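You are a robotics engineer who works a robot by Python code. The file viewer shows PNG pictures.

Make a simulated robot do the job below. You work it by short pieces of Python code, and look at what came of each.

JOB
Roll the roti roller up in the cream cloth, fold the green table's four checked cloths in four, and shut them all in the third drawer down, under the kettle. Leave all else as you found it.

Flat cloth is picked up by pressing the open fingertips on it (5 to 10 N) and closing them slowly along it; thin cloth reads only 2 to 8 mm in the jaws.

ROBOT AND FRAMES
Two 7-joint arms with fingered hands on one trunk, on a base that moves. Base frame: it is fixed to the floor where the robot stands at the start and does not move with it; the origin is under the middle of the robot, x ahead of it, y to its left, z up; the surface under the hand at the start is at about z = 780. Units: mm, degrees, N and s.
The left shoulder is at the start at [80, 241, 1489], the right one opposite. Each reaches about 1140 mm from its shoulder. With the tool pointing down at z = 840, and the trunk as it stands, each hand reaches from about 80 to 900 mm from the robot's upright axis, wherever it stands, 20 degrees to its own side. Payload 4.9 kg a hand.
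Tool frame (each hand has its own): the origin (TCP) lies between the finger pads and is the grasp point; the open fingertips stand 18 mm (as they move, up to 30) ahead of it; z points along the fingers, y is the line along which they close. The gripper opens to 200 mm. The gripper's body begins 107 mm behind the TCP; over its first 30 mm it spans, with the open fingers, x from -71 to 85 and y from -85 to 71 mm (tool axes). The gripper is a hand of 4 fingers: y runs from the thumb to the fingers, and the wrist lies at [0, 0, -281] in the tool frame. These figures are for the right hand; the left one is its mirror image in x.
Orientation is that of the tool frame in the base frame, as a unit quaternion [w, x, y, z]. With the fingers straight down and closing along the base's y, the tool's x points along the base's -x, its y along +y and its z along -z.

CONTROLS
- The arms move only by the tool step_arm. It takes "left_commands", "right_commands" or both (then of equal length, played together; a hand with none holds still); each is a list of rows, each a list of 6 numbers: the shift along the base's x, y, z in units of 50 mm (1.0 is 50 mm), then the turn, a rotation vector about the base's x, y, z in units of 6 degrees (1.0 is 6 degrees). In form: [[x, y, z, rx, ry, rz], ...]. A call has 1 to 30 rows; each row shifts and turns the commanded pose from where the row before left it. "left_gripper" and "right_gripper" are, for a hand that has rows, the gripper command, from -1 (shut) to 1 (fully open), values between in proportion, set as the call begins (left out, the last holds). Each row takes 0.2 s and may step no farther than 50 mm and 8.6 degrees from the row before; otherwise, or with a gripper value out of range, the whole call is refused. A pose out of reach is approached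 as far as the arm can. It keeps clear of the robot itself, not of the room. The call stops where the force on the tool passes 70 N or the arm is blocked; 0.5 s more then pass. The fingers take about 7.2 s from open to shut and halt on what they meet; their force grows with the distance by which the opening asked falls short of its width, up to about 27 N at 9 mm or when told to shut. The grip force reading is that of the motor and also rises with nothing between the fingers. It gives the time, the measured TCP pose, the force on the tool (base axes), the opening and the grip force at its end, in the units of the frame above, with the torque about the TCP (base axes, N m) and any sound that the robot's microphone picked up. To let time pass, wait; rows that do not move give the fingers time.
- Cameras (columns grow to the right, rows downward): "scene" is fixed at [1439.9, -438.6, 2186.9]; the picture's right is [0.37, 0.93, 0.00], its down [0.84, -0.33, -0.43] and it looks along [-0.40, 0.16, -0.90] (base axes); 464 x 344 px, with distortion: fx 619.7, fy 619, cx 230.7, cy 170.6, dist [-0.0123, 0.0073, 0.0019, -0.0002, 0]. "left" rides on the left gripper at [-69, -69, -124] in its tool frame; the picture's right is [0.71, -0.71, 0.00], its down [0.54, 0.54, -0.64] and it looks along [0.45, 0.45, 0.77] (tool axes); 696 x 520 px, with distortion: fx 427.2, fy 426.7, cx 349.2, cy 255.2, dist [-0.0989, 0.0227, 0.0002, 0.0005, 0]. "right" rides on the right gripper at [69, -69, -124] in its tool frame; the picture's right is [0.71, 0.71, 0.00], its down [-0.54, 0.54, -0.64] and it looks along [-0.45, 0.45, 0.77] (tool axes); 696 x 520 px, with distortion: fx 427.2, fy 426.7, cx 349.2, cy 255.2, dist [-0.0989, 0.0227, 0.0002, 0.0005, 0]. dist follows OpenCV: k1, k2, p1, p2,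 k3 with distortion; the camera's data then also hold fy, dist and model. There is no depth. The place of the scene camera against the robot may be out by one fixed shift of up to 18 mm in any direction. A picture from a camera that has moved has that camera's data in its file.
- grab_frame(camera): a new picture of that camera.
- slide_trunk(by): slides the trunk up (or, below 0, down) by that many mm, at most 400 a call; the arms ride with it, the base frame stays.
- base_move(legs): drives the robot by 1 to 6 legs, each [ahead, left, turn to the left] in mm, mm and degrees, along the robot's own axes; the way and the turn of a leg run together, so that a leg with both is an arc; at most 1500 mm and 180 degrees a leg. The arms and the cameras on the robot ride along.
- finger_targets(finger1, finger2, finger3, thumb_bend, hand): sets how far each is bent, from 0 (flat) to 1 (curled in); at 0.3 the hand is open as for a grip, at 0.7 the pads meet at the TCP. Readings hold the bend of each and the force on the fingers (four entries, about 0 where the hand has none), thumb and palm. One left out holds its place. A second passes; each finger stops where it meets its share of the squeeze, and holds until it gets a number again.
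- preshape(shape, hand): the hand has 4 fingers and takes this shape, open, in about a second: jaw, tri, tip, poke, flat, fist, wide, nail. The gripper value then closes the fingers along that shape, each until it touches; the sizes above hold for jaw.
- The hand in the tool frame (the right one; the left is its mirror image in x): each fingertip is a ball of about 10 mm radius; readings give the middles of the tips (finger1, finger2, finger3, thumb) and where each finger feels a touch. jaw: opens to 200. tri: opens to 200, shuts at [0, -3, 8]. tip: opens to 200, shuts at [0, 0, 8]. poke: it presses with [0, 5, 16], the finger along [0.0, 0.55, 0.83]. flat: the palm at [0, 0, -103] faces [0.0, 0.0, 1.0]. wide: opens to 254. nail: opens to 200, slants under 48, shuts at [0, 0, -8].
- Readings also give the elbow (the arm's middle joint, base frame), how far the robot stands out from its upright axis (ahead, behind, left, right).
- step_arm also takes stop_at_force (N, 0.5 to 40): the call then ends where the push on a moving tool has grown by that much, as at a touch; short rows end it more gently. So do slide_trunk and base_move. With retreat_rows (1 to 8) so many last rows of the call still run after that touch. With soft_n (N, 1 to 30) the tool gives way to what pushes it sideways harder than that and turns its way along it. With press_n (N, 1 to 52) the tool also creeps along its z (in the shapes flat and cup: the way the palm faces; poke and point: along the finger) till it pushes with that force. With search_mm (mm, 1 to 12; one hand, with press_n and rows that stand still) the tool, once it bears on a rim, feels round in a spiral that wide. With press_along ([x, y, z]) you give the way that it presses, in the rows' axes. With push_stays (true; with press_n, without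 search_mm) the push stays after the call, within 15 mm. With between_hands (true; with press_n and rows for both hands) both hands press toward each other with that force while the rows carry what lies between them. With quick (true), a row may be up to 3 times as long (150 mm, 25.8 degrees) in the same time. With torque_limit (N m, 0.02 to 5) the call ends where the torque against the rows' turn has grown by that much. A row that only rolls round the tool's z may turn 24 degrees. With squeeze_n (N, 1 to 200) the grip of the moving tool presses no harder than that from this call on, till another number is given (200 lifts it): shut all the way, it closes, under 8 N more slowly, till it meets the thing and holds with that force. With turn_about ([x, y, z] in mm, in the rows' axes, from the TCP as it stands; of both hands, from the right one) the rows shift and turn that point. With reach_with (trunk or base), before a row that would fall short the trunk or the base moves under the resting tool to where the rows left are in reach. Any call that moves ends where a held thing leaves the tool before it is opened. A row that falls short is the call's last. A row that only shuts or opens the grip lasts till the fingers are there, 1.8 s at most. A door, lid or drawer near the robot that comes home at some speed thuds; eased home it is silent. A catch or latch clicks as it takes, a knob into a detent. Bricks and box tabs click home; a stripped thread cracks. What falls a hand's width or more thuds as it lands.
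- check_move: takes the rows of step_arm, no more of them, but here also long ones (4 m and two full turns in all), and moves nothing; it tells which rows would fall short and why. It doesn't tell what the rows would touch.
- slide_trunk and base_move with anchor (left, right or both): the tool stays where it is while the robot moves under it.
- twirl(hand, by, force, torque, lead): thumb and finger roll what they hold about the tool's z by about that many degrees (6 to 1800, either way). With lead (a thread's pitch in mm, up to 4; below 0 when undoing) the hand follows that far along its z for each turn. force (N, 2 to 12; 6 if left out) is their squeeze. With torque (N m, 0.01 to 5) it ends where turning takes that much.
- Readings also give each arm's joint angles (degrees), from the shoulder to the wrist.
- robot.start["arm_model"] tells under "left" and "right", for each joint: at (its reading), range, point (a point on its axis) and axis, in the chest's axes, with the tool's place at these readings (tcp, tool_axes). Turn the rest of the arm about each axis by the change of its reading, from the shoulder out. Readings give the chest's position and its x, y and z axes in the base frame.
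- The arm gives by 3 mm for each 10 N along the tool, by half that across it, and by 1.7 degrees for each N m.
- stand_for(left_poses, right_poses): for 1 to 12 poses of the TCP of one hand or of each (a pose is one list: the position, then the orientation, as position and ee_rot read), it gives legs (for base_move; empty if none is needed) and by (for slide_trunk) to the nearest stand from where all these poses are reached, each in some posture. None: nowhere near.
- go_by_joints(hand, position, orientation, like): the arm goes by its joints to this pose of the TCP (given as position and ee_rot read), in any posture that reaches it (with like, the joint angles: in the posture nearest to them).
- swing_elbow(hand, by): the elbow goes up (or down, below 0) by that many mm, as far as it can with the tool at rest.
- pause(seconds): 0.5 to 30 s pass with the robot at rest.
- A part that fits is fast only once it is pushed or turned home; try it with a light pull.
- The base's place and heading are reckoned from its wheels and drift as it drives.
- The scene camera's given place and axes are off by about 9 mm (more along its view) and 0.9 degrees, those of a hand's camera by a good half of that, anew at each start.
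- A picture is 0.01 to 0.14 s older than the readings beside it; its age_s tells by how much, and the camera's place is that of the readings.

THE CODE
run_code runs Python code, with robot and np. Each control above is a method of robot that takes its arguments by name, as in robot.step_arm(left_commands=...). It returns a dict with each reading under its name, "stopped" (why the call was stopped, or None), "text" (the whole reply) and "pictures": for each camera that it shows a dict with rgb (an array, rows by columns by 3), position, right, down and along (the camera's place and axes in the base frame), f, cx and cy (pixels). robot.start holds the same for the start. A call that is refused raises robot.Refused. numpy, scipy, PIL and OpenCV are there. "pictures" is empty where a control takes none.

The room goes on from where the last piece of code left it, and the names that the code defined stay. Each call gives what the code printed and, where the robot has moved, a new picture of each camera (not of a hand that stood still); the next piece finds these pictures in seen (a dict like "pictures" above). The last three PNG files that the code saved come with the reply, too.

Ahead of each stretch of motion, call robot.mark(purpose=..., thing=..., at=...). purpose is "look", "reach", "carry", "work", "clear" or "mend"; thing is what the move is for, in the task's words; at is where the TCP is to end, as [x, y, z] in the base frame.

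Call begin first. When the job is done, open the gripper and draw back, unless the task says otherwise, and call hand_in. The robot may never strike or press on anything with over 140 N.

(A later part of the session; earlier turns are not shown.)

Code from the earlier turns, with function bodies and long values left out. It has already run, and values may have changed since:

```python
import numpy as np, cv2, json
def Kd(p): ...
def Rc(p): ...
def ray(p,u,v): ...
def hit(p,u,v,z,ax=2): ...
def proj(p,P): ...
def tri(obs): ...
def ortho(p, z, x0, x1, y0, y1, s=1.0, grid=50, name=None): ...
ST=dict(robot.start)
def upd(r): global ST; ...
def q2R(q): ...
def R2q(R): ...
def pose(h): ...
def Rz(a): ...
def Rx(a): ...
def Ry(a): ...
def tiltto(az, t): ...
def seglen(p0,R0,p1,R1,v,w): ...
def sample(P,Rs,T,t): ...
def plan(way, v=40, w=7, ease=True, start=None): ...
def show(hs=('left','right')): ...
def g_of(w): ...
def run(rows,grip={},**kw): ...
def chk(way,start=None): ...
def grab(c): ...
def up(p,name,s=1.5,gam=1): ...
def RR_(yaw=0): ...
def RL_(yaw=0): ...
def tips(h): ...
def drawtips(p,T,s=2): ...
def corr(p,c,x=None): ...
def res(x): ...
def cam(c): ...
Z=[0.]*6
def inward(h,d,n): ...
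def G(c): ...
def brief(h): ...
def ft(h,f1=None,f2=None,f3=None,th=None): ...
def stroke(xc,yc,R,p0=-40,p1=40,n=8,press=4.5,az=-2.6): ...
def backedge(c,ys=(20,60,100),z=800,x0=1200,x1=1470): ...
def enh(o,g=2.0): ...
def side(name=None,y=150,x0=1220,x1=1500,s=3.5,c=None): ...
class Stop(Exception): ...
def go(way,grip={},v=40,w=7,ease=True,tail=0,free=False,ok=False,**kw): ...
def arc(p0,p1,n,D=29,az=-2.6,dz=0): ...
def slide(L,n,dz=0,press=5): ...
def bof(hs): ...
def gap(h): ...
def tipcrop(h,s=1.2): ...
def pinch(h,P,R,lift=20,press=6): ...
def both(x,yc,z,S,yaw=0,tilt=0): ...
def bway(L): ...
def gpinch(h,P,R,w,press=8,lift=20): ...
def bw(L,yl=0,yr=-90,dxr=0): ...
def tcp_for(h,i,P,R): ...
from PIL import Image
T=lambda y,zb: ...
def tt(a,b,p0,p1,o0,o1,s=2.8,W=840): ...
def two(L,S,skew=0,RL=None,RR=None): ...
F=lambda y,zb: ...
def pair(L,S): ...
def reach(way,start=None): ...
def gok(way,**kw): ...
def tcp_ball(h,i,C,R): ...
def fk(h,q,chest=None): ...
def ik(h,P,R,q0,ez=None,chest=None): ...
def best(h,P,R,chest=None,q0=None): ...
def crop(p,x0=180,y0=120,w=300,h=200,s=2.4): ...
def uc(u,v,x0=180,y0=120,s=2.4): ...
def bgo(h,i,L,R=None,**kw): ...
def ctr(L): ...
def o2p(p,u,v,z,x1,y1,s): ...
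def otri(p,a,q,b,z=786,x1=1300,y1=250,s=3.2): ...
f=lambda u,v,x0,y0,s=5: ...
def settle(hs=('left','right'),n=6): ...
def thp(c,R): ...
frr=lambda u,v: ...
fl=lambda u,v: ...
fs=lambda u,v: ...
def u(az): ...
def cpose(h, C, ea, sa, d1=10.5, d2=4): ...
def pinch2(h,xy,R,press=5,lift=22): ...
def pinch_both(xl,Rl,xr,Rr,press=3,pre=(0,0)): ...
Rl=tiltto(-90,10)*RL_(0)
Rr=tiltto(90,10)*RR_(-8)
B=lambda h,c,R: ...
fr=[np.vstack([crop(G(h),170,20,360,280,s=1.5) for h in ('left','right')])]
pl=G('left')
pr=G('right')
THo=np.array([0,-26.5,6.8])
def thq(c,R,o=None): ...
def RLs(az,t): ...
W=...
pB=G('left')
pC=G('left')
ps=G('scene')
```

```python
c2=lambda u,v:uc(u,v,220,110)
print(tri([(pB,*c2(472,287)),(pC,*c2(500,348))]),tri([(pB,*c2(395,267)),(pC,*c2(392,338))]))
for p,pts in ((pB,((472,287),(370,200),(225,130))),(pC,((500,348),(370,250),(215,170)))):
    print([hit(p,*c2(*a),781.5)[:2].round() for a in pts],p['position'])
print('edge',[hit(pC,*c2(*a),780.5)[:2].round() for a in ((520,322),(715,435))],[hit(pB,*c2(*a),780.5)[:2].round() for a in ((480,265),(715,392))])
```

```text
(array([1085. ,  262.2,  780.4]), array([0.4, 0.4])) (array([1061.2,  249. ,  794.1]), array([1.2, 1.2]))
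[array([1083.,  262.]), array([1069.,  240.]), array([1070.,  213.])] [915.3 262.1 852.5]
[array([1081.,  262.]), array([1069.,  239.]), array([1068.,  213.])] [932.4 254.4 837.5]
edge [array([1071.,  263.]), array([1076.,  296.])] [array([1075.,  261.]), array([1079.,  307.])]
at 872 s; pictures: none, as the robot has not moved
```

```python
robot.mark(purpose='work',thing='orange checked cloth',at=[1100,223,801])
THo=np.array(ST['left_fingertips'][3]);fr=[]
gok({'left':[thq((1069.3,242.5,772),RLs(-35,42)),thq((1069.3,242.5,781),RLs(-35,41)),thq((1070.7,242,786.5),RLs(-35,36)),thq((1074,240.5,790.5),RLs(-35,30))]},v=5,w=4);brief('left');fr.append(crop(G('left'),220,110))
gok({'left':[thq((1077,239,793),RLs(-35,18)),thq((1079,237.5,794.5),RLs(-35,3))]},v=8,w=5);brief('left');print(tips('left').round(1));fr.append(crop(G('left'),220,110))
Image.fromarray(np.hstack(fr)).save('l.png')
```

```text
left 873.4 [1090.4, 227.5, 809.3] F [-0.6, -0.4, -0.8] w 127.1 g 0.1 b [0.03, 0.68, 1.0, 0.62] tips [[-140.3, -9.3], [13.9, 8.6], [-25.8, -56.1], [-22.1, 1.1]] 
left 875.4 [1100.8, 223.2, 801.7] F [-1.2, -0.3, -0.6] w 127.4 g 0.1 b [0.03, 0.68, 1.0, 0.63] tips [[-140.3, -9.3], [13.9, 8.6], [-25.8, -56.1], [-23.1, 1.2]] 
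[[1020.   108.5  811.4]
 [1112.3  214.6  793.8]
 [1083.8  203.8  857.8]
 [1081.9  236.3  799.3]]
at 876 s; pictures: scene, left, l.png
```

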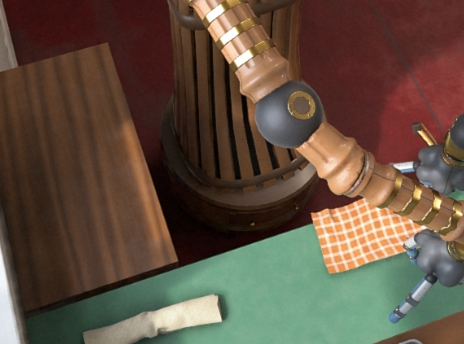

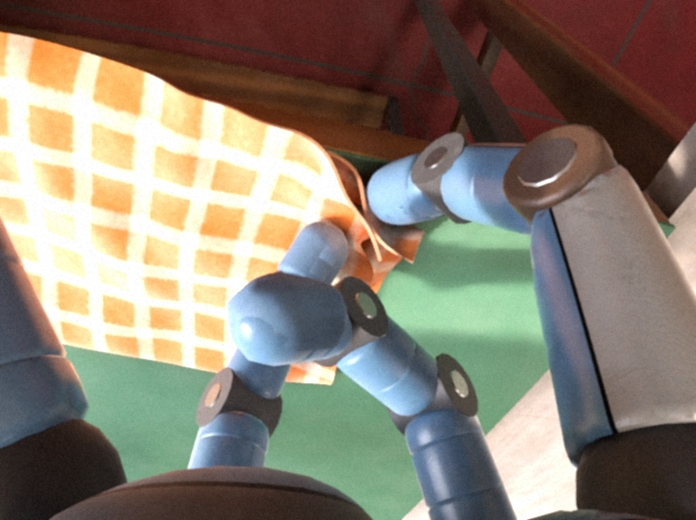

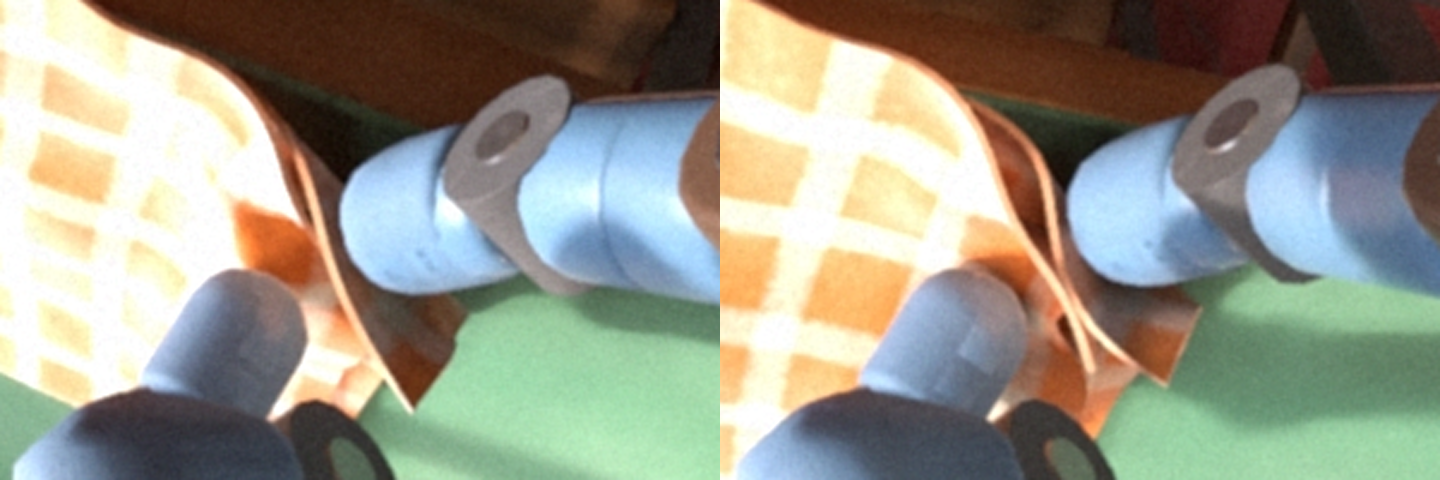

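```python
fr=[]
gok({'left':[(pose('left')[0]+[0,0,-1.5],None)]},v=5)
ft('left',None,.68,None,.68);fr.append(crop(G('left'),220,110))
ft('left',None,.77,None,.77);fr.append(crop(G('left'),220,110));print(gap('left'))
O=np.array([0,4.5,6.])
c=tips('left')[[1,3]].mean(0);print(c)
gok({'left':ctr([(c+[-3,0,12],tiltto(-8,32)*RL_(-50))])},v=10,w=6);print(gap('left'));fr.append(crop(G('left'),220,110))
Image.fromarray(np.vstack([np.hstack(fr[:2]),np.hstack([fr[2],fr[2]*0])])).save('l.png')
pr=G('right');ps=G('scene');pl=G('left');Image.fromarray(ortho(pr,786,1150,1300,120,270,s=5,grid=20)).save('o.png')
```

```text
left 877.8 [1101.5, 222.7, 799.9] F [-0.9, -0.2, 0.9] w 126.4 g 0.0 b [0.03, 0.68, 1.0, 0.69] tips [[-140.3, -9.3], [13.9, 8.6], [-25.8, -56.1], [-12.1, 5.9]] 
left 878.8 [1101.5, 222.7, 799.6] F [-1.0, 0.0, -0.4] w 125.6 g 0.1 b [0.03, 0.69, 1.0, 0.71] tips [[-140.3, -9.3], [13.6, 7.3], [-25.8, -56.1], [-5.6, 5.2]] 
19.316832038406297
[1105.   220.2  793.6]
19.316832038406297
at 881 s; pictures: scene, left, l.png, o.png
```

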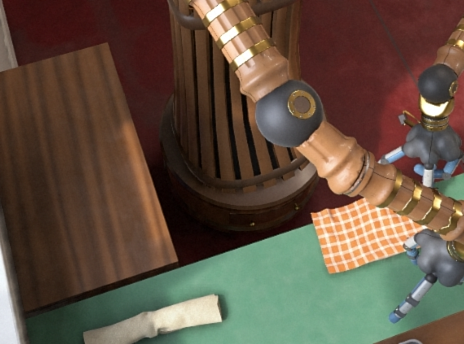

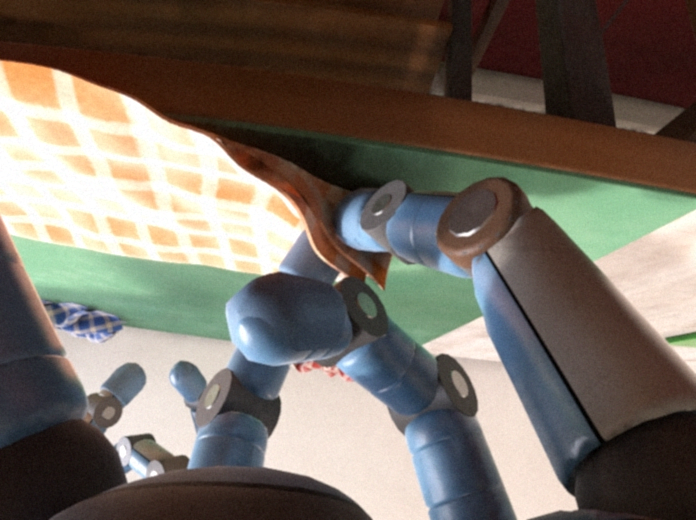

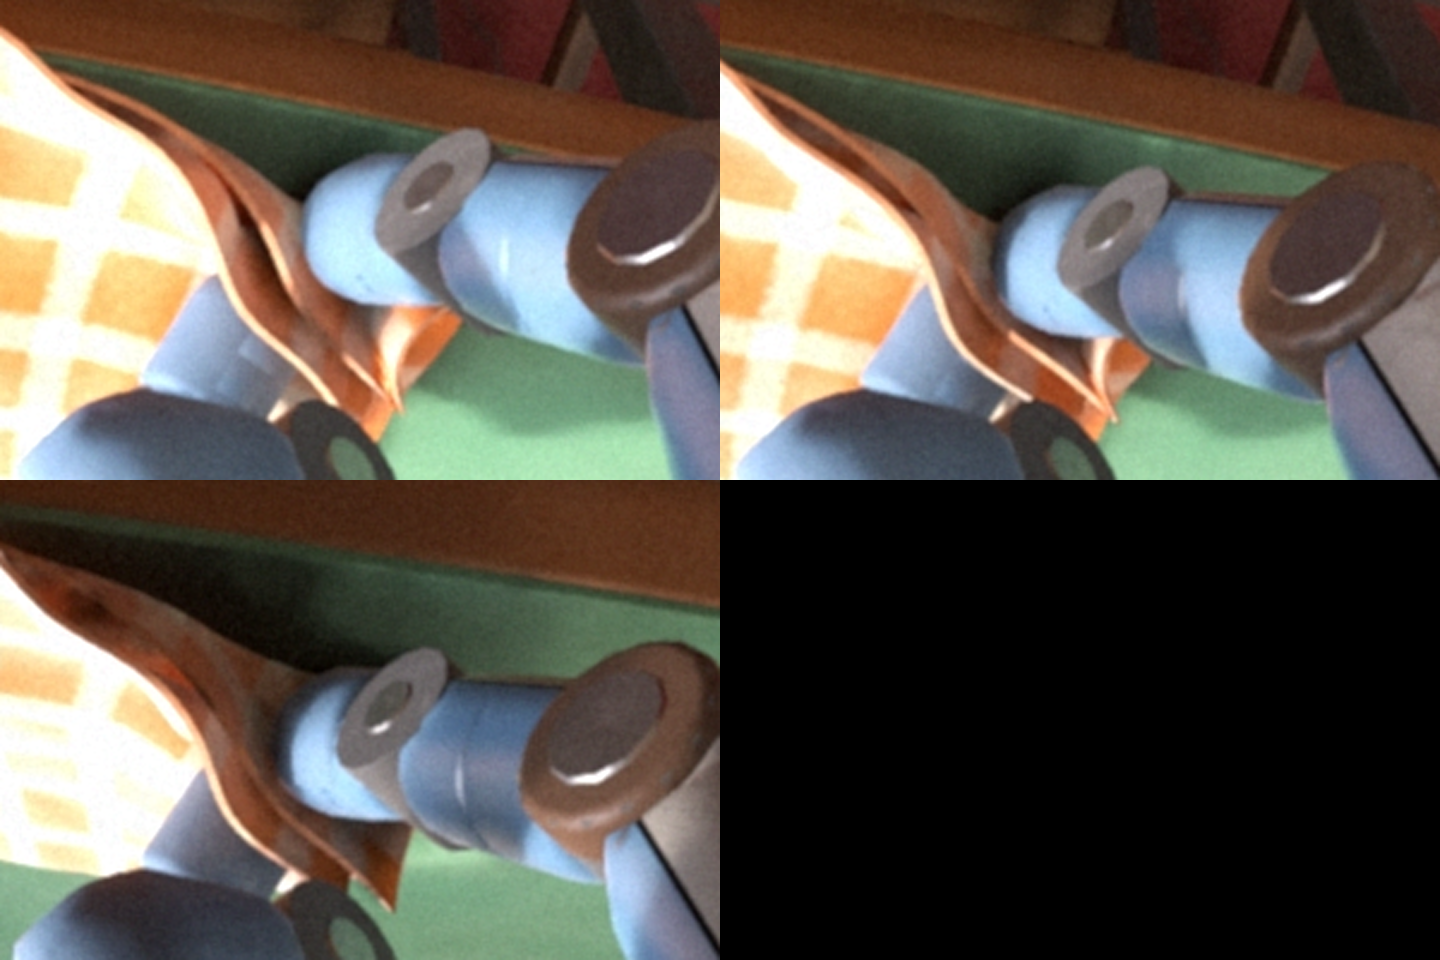

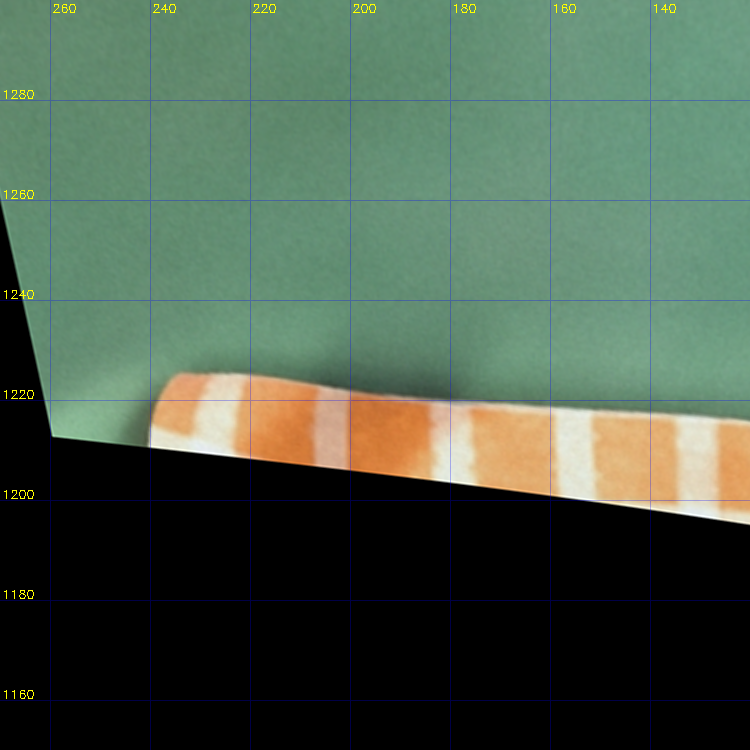

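```python
robot.mark(purpose='reach',thing='orange checked cloth',at=[1222,222,803])
ft('right',None,.68,None,.625)
F2o=np.array([0,14.8,8.2])
def f2q(c,R): return (np.array(c,float)-R.apply(F2o),R)
Rc_=tiltto(195,17)*RR_(-68)
W={'right':[f2q((1262,190,850),Rc_),f2q((1244,227,812),Rc_),f2q((1240,227,793),Rc_)]}
gok(W,v=16,w=7);brief('right');print(tips('right').round(1),ST['right_joint angles'])
pr=G('right');Image.fromarray(crop(pr,200,60,s=3)).save('r.png')
```

```text
right 882.1 [1264.9, 95.5, 875.4] F [-1.4, -0.1, 0.1] w 58.7 g 0.0 b [1.0, 0.67, 0.01, 0.63] tips [[-26.4, -56.9], [16.1, 8.9], [-140.5, -9.8], [-26.8, 6.4]] 
right hand would fall short: row 1, 2 (row 1: the arm is stretched; short by 47.0 mm and 8.0 degrees; the last pose is in reach with the trunk moved by -250.0 mm; with reach_with the robot looks for a place from which the rows are in reach)
right fingertips at the last pose, as now bent (base frame): [[1255.0, 202.0, 859.0], [1241.0, 227.0, 792.0], [1283.0, 92.0, 810.0], [1204.0, 212.0, 807.0]]
Traceback (most recent call last):
  File "code259", line 7, in <module>
    gok(W,v=16,w=7);brief('right');print(tips('right').round(1),ST['right_joint angles'])
    ~~~^^^^^^^^^^^^
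  File "code191", line 8, in gok
    if not reach(way): raise Stop('out of reach')
                       ^^^^^^^^^^^^^^^^^^^^^^^^^^
Stop: out of reach
at 882 s; pictures: scene, right
```

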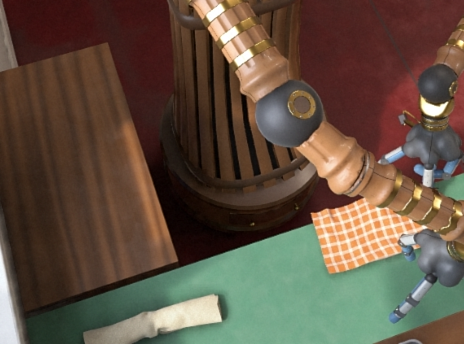

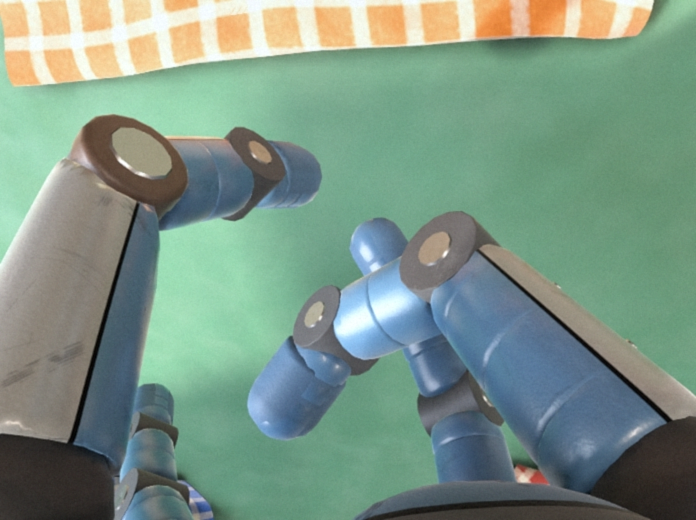

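```python
C0=np.array(ST['chest position'])
Ls=[pose('left'),(np.array([1085,-25,805.]),tiltto(0,28)*RL_(20))]
Rs_=[f2q((1244,227,793),Rc_),(np.array([1185,-65,803.]),tiltto(180,12)*RR_(20))]
for d in ((60,80,0),(40,120,0),(60,60,-60),(30,100,-80),(0,120,-100),(80,60,0)):
    print(d,[best('left',p,R,C0+d)[1::2] for p,R in Ls],[(best('right',p,R,C0+d)[1::2],best('right',p,R,C0+d)[0][3]) for p,R in Rs_])
```

```text
(60, 80, 0) [(11, np.float64(0.0)), (30, np.float64(0.0))] [((28, np.float64(0.0)), np.float64(30.0)), ((30, np.float64(0.0)), np.float64(84.0))]
(40, 120, 0) [(16, np.float64(0.0)), (30, np.float64(0.0))] [((30, np.float64(0.0)), np.float64(32.0)), ((30, np.float64(0.0)), np.float64(81.0))]
(60, 60, -60) [(14, np.float64(0.0)), (23, np.float64(0.0))] [((33, np.float64(0.0)), np.float64(39.0)), ((31, np.float64(0.0)), np.float64(90.0))]
(30, 100, -80) [(20, np.float64(0.0)), (23, np.float64(0.0))] [((31, np.float64(0.0)), np.float64(41.0)), ((33, np.float64(0.0)), np.float64(87.0))]
(0, 120, -100) [(22, np.float64(0.0)), (30, np.float64(0.0))] [((30, np.float64(0.0)), np.float64(36.0)), ((36, np.float64(0.0)), np.float64(84.0))]
(80, 60, 0) [(7, np.float64(0.0)), (27, np.float64(0.0))] [((31, np.float64(0.0)), np.float64(33.0)), ((30, np.float64(0.0)), np.float64(87.0))]
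at 882 s; pictures: none, as the robot has not moved
```

```python
r=upd(robot.base_move(legs=[[40,120,0]],anchor='left'));print(r['stopped'],ST['robot x, y, heading']);brief('left');print(gap('left'))
gok({'right':[f2q((1262,226,840),Rc_),f2q((1247,227,812),Rc_)]},v=18,w=7);brief('right')
pr=G('right');Image.fromarray(ortho(pr,786,1130,1280,130,280,s=5,grid=20)).save('o.png')
```

```text
None [569.8, 112.4, 0.1]
left 885.4 [1096.8, 226.4, 809.4] F [1.5, -0.8, -0.4] w 125.6 g 0.1 b [0.03, 0.69, 1.0, 0.71] tips [[-140.3, -9.3], [13.6, 7.3], [-25.8, -56.1], [-5.6, 5.2]] 
19.316832038406297
right 887.3 [1236.4, 222.0, 824.0] F [0.3, -1.2, 1.3] w 58.7 g 0.1 b [1.0, 0.68, 0.01, 0.63] tips [[-26.4, -56.9], [14.2, 8.4], [-140.5, -9.8], [-26.8, 6.4]]
at 887 s; pictures: scene, right, left, o.png
```

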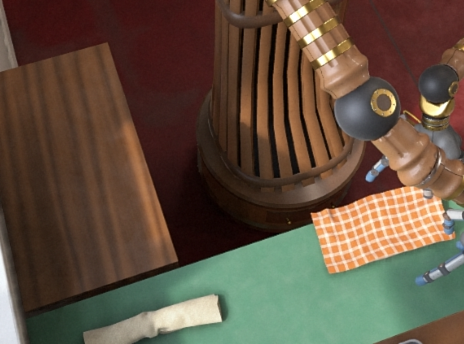

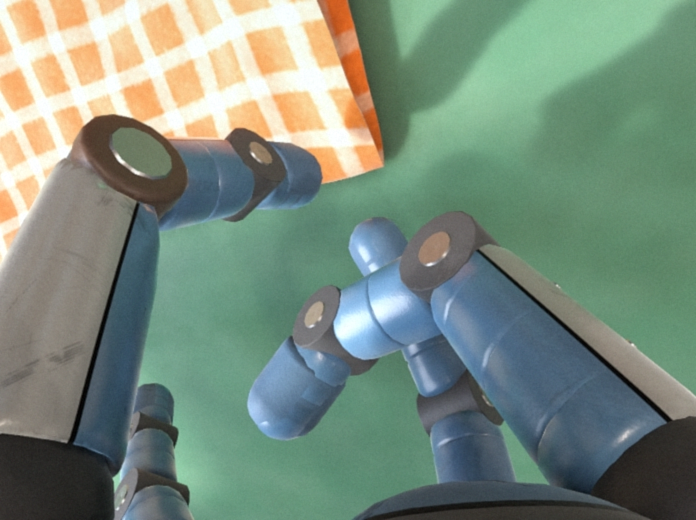

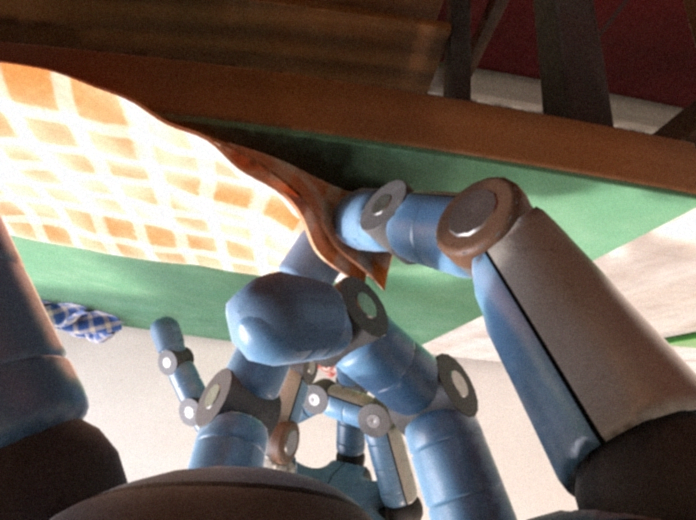

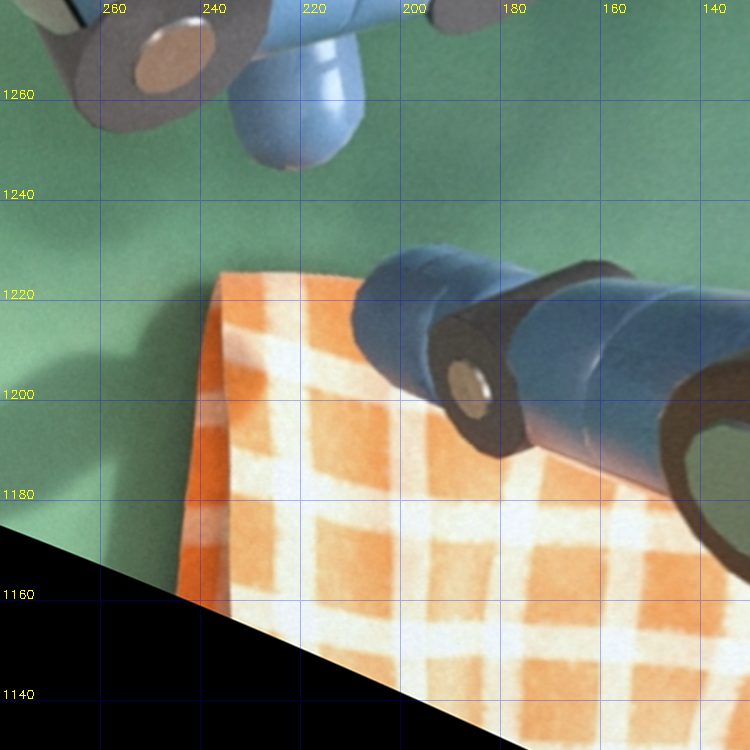

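```python
robot.mark(purpose='work',thing='orange checked cloth',at=[1200,217,812])
fr=[]
gok({'right':[f2q((1242,228,797),Rc_),f2q((1238,227,792),Rc_),f2q((1228,225,792),Rc_)]},v=7);brief('right');print(tips('right')[1].round(1));fr.append(crop(G('right'),220,110))
gok({'right':[f2q((1222,223.5,794),Rc_),f2q((1215,222,800),Rc_)]},v=5);brief('right');print(tips('right')[1].round(1));fr.append(crop(G('right'),220,110))
Image.fromarray(np.hstack(fr)).save('r.png')
ps=G('scene');Image.fromarray(ortho(ps,783,1020,1270,-100,280,s=3)).save('o.png')
```

```text
right 888.9 [1216.9, 220.3, 804.4] F [1.6, 0.5, 0.0] w 58.7 g 0.0 b [1.0, 0.68, 0.01, 0.63] tips [[-26.4, -56.9], [14.2, 8.4], [-140.5, -9.8], [-26.8, 6.4]] 
[1227.4  224.4  792.3]
right 890.1 [1204.7, 216.8, 811.5] F [0.4, 0.1, -0.6] w 58.7 g 0.0 b [1.0, 0.68, 0.01, 0.63] tips [[-26.4, -56.9], [14.2, 8.4], [-140.5, -9.8], [-26.8, 6.4]] 
[1215.   221.   799.3]
at 890 s; pictures: scene, right, r.png, o.png
```

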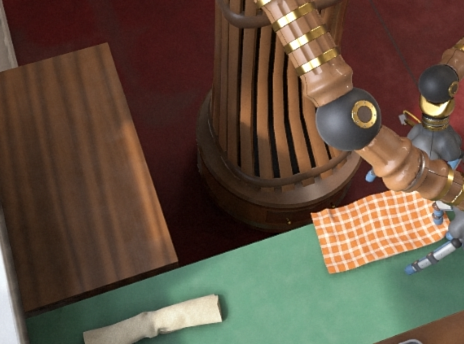

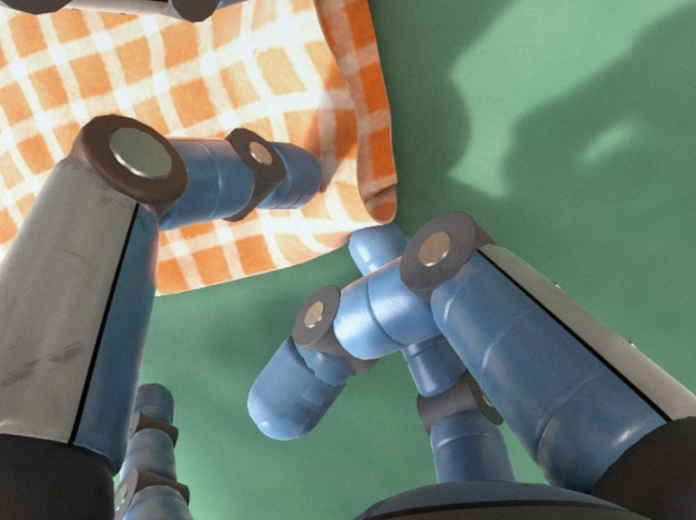

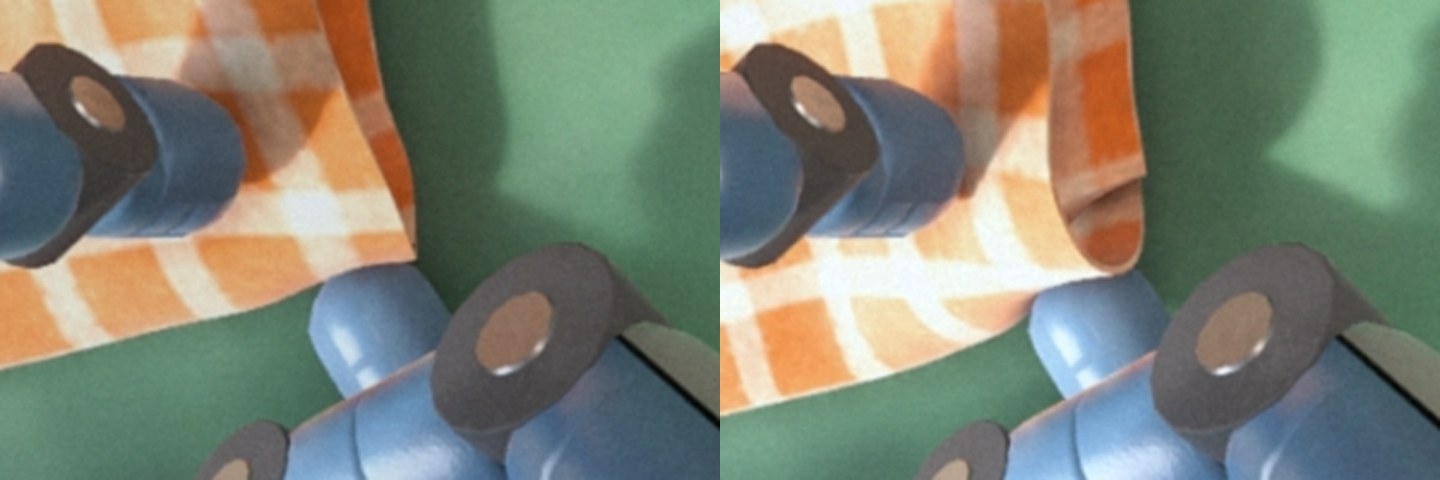

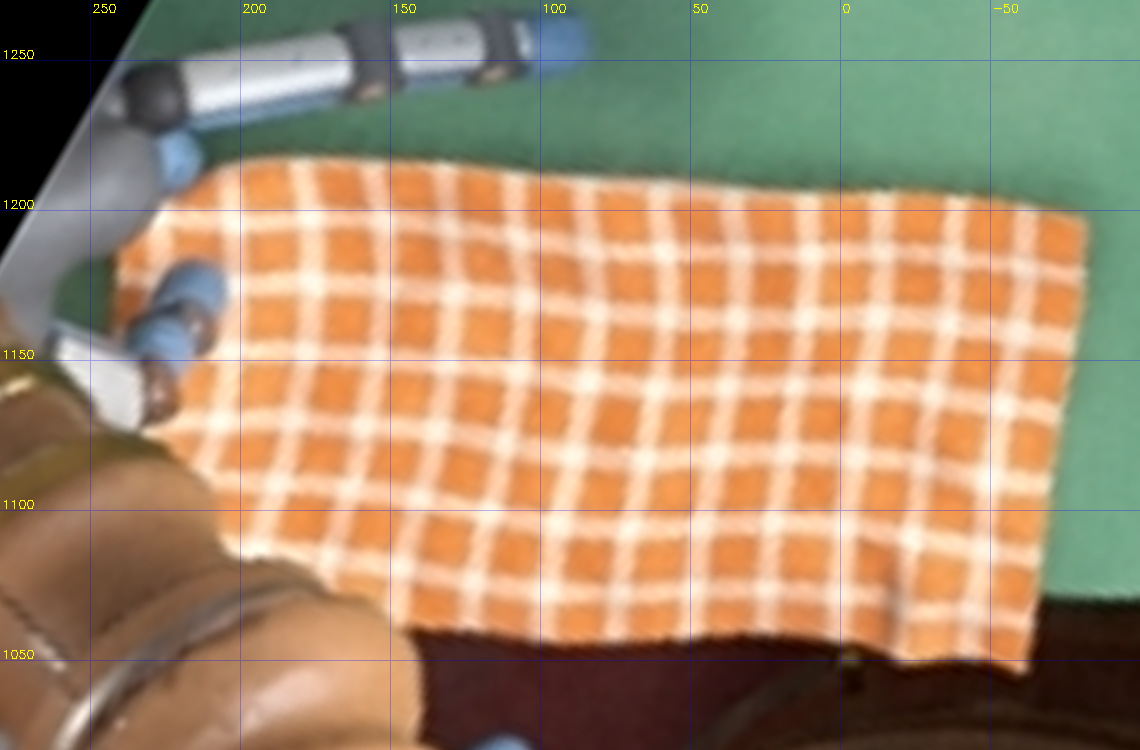

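```python
def hand_pts(h,p,R):
    m=-1 if h=='left' else 1
    return p+R.apply(np.array([[69*m,-69,-124],[0,62,-65],[0,-62,-65],[62*m,0,-75],[-62*m,0,-75],[0,55,-120],[0,-55,-120],[55,0,-120],[-55,0,-120],[0,0,-200]]))
def clear(l,r):
    a=hand_pts('left',*l);b=hand_pts('right',*r);d=np.linalg.norm(a[:,None]-b[None],axis=2);return round(d.min()),np.unravel_index(d.argmin(),d.shape)
print(clear(pose('left'),pose('right')))
Rn=tiltto(195,9)*RR_(-68);w=f2q((1214,221.5,795),Rn);print(clear(pose('left'),w))
fr=[]
gok({'right':[w]},v=5,w=4);brief('right');fr.append(crop(G('right'),220,110))
ft('right',None,.68,None,.68);fr.append(crop(G('right'),220,110))
ft('right',None,.77,None,.77);fr.append(crop(G('right'),220,110));print(gap('right'))
gok({'right':[(pose('right')[0]+[0,-3,14],None)]},v=8);fr.append(crop(G('right'),220,110));print(gap('right'))
Image.fromarray(np.vstack([np.hstack(fr[:2]),np.hstack(fr[2:])])).save('r.png')
```

```text
(66, (np.int64(1), np.int64(2)))
(54, (np.int64(1), np.int64(2)))
right 891.5 [1200.8, 216.2, 805.9] F [1.3, 0.7, -1.2] w 58.7 g 0.1 b [1.0, 0.68, 0.01, 0.63] tips [[-26.4, -56.9], [14.2, 8.4], [-140.5, -9.8], [-26.8, 6.4]] 
right 893.1 [1201.7, 216.3, 805.9] F [-0.1, 0.9, -0.9] w 55.1 g 0.0 b [1.0, 0.68, 0.01, 0.69] tips [[-26.4, -56.9], [14.2, 8.4], [-140.5, -9.8], [-12.9, 6.9]] 
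right 893.9 [1201.6, 216.2, 805.9] F [-0.3, 0.8, -0.8] w 52.2 g 0.1 b [1.0, 0.68, 0.01, 0.71] tips [[-26.4, -56.9], [13.7, 8.1], [-140.5, -9.8], [-5.3, 5.0]] 
19.25123372669918
19.25123372669918
at 895 s; pictures: scene, right, r.png
```

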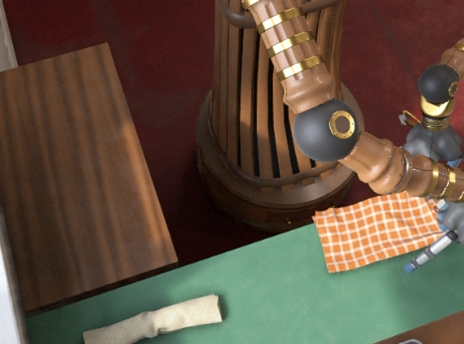

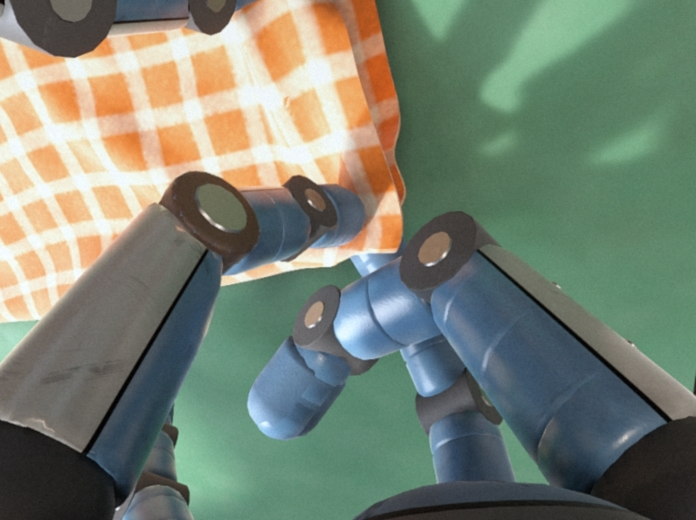

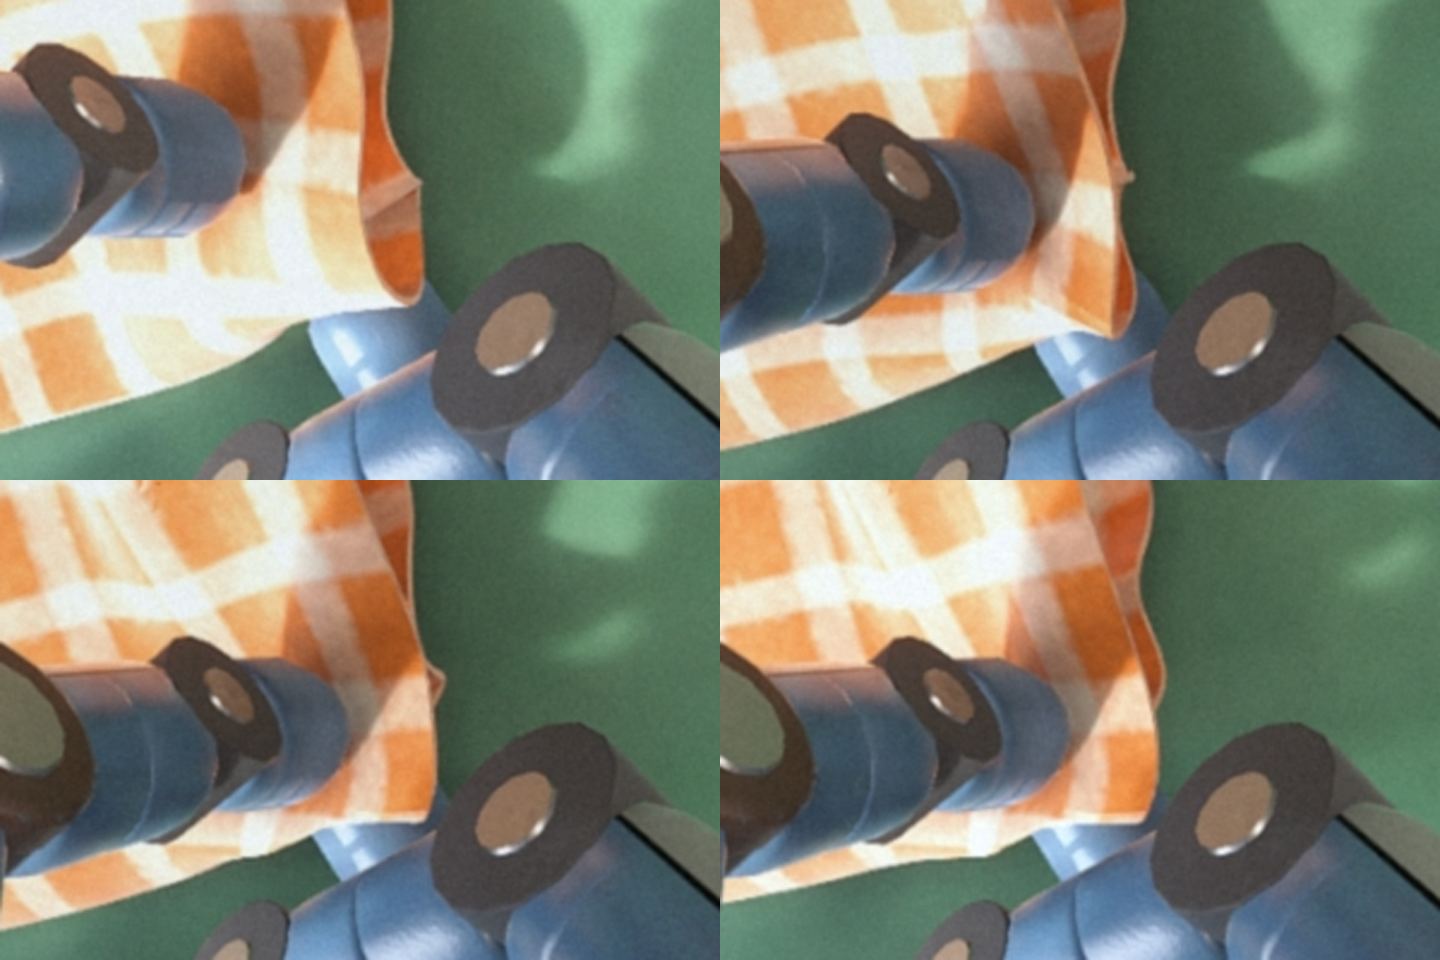

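```python
from scipy.spatial.transform import Slerp
O=np.array([0,4.2,6.3])
def pc(h): return tips(h)[[1,3]].mean(0)
def flipway(h,end,H,yaws,tilts,ss):
    a=pc(h);out=[]
    for s in ss:
        th=np.pi*s;k=(1-np.cos(th))/2;xy=a[:2]+(np.array(end[:2])-a[:2])*k
        z=a[2]+(end[2]-a[2])*k+(H-(a[2]+end[2])/2)*np.sin(th)
        yw=np.interp(s,[0,.5,1],yaws);az=np.interp(s,[0,.5,1],[t[0] for t in tilts]);t=np.interp(s,[0,.5,1],[t[1] for t in tilts])
        out.append(((*xy,z),tiltto(az,t)*(RL_ if h=='left' else RR_)(yw)))
    return ctr(out)
ss=np.linspace(0,1,11)[1:]
FL=flipway('left',(1077,-29,800),878,(-50,-5,15),((-8,32),(0,30),(5,28)),ss)
FR=flipway('right',(1180,-58,800),884,(-68,-12,12),((195,9),(180,13),(172,13)),ss)
print([clear(a,b)[0] for a,b in zip(FL,FR)])
robot.mark(purpose='work',thing='orange checked cloth',at=list(FL[-1][0].round()))
if reach({'left':FL,'right':FR}):
    gok({'left':FL[:5],'right':FR[:5]},v=18,w=6);print(gap('left'),gap('right'));s1=G('scene')
    gok({'left':FL[5:9],'right':FR[5:9]},v=18,w=6);print(gap('left'),gap('right'));ps=G('scene')
    Image.fromarray(np.hstack([ortho(s1,783,1020,1270,-120,280,s=2),ortho(ps,783,1020,1270,-120,280,s=2)])).save('o.png')
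```

```text
[66, 70, 61, 55, 52, 53, 53, 55, 56, 58]
19.304921652262667 19.40154633012534
19.304921652262667 19.475882521724145
at 901 s; pictures: scene, right, left, o.png
```

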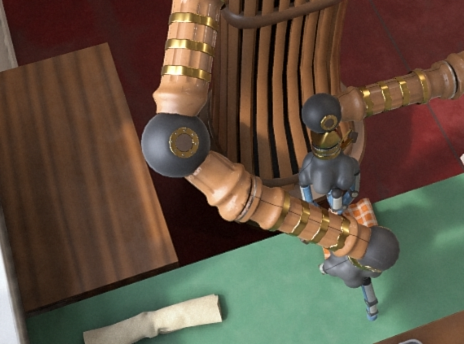

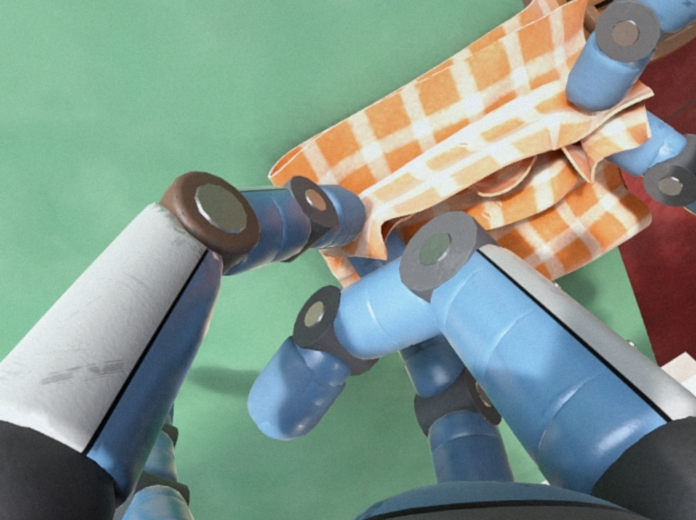

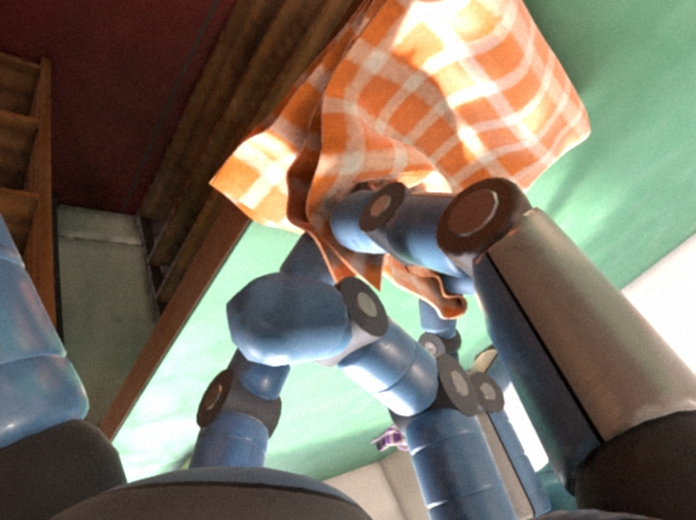

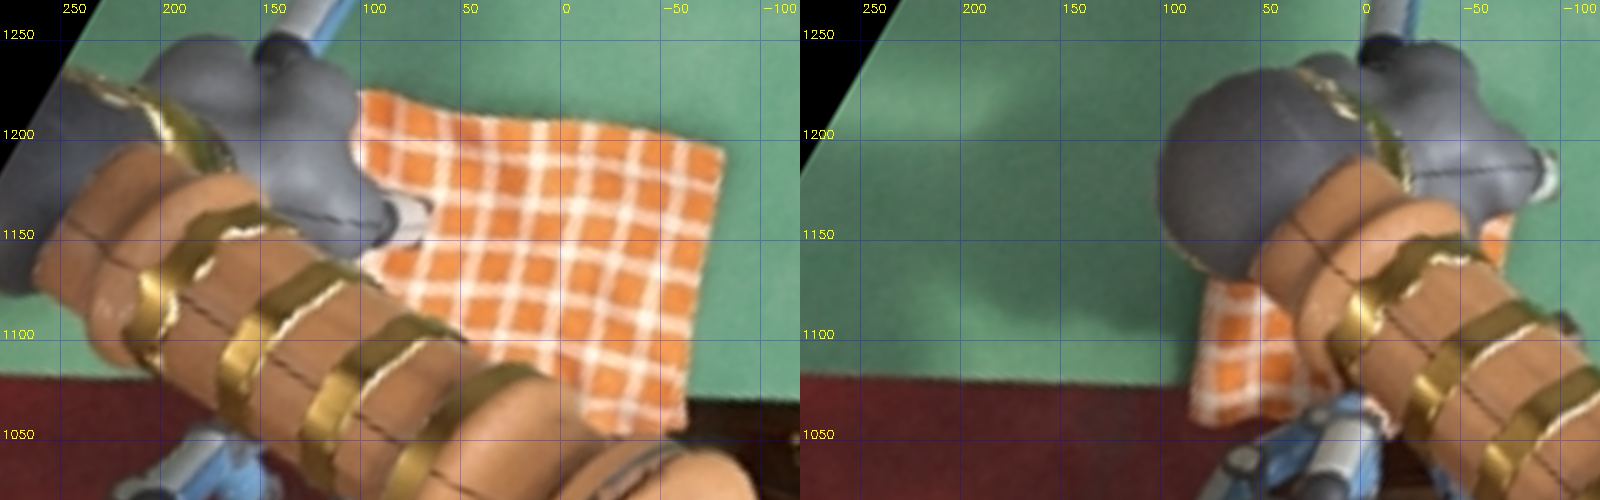

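```python
pr=G('right');pl=G('left');print(hit(pr,270,178,784).round(),hit(pl,210,183,781).round(),tri([(pl,210,183),(ps,*proj(ps,[1055,-62,783])[0])]))
Rl=tiltto(5,28)*RL_(15);Rr=tiltto(172,13)*RR_(12)
gok({'left':ctr([((1079,-33,801),Rl)]),'right':ctr([((1186,-62,801),Rr)])},v=8,w=4);brief('left');brief('right');print(gap('left'),gap('right'))
pr=G('right');pl=G('left')
Image.fromarray(np.hstack([cv2.resize(pr['rgb'][0:330,230:696],None,fx=1.8,fy=1.8,interpolation=cv2.INTER_CUBIC),cv2.resize(pl['rgb'][0:330,170:636],None,fx=1.8,fy=1.8,interpolation=cv2.INTER_CUBIC)])).save('o.png')
```

```text
[1200.  -74.  784.] [1042.  -42.  781.] (array([1050.4,  -55.8,  763.6]), array([1.5, 1.5]))
left 902.7 [1076.8, -28.8, 807.4] F [1.4, -2.1, 0.0] w 125.6 g 0.0 b [0.03, 0.69, 1.0, 0.71] tips [[-140.3, -9.3], [14.1, 6.7], [-25.8, -56.1], [-5.0, 4.2]] 
right 902.7 [1188.0, -65.7, 807.0] F [-2.1, 0.7, 2.7] w 52.2 g 1.3 b [1.0, 0.68, 0.0, 0.71] tips [[-26.4, -56.9], [13.8, 8.5], [-140.5, -9.8], [-5.3, 5.0]] 
19.269405802982096 19.475882521724145
at 903 s; pictures: scene, right, left, o.png
```

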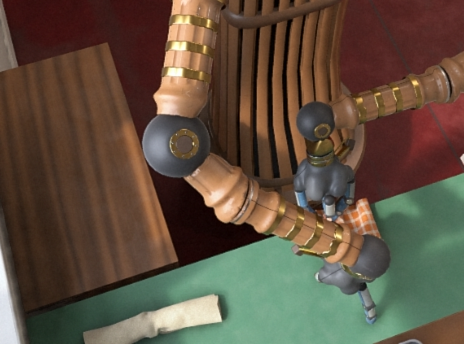

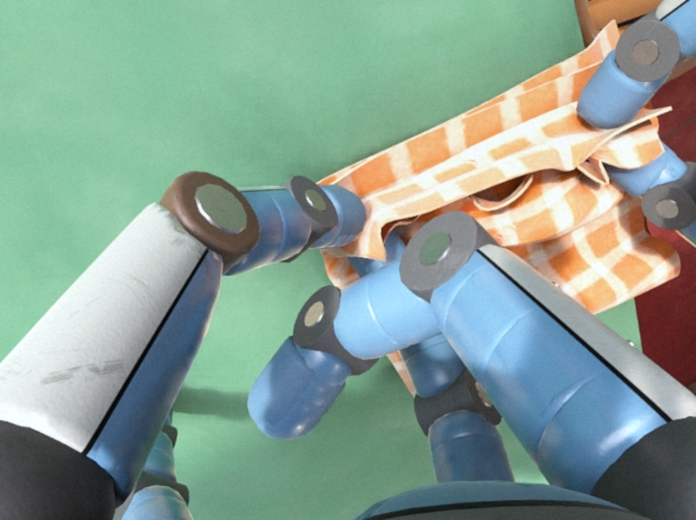

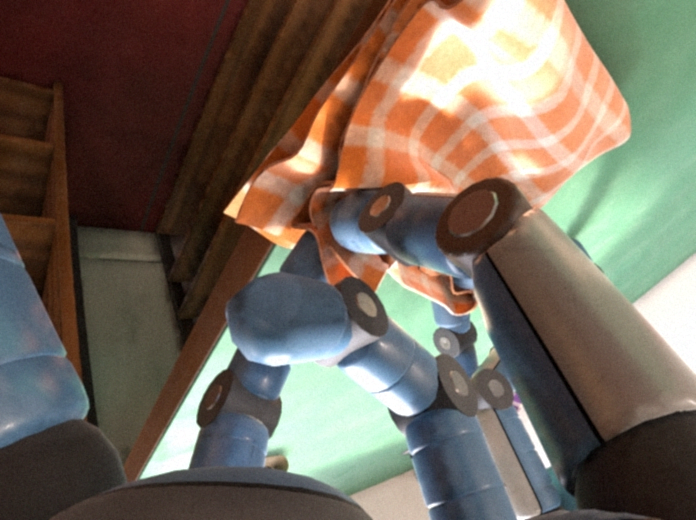

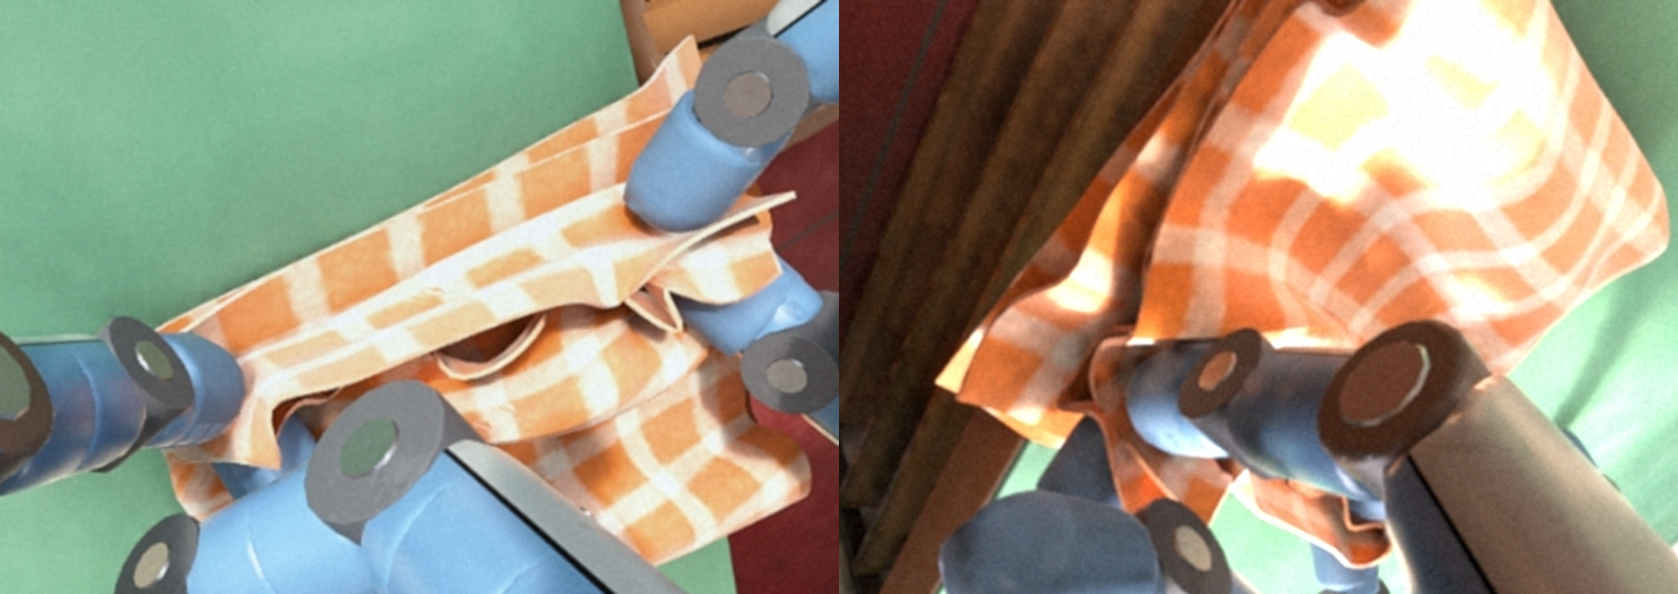

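```python
ft('left',None,.57,None,.68);ft('right',None,.68,None,.57);f0=G('right')['rgb']
Rr=tiltto(172,9)*RR_(12)
pL,pR=pose('left')[0],pose('right')[0]
gok({'left':[(pL+[-2,-12,1],None),(pL+[-5,-30,3],None)],'right':[(pR+[1,-10,1],Rr),(pR+[3,-24,3],None)]},v=8);f1=G('right')['rgb']
robot.mark(purpose='clear',thing='orange checked cloth',at=[1230,-230,900])
gok({'left':[(pL+[-12,-35,35],None),((1040,60,905),tiltto(0,12)*RL_(0))],'right':[(pR+[8,-32,35],None),((1235,-235,900),RR_(0))]},v=24)
ps=G('scene');pl=G('left');Image.fromarray(np.hstack([ortho(ps,786,1020,1270,-130,130,s=3),ortho(pl,786,1020,1270,-130,130,s=3)])).save('o.png')
Image.fromarray(np.hstack([f0[0:330,230:],f1[0:330,230:]])).resize((1678,594)).save('r.png')
```

```text
left 904.0 [1076.8, -28.6, 807.4] F [0.2, -1.7, -0.1] w 126.4 g 0.1 b [0.03, 0.6, 1.0, 0.69] tips [[-140.3, -9.3], [35.0, 7.0], [-25.8, -56.1], [-12.1, 5.8]] 
right 905.5 [1188.2, -66.3, 806.9] F [-1.6, -0.2, 1.3] w 66.2 g 0.8 b [1.0, 0.68, 0.03, 0.56] tips [[-26.4, -56.9], [14.6, 7.4], [-139.5, -9.1], [-42.0, 6.7]]
at 910 s; pictures: scene, right, left, o.png, r.png
```

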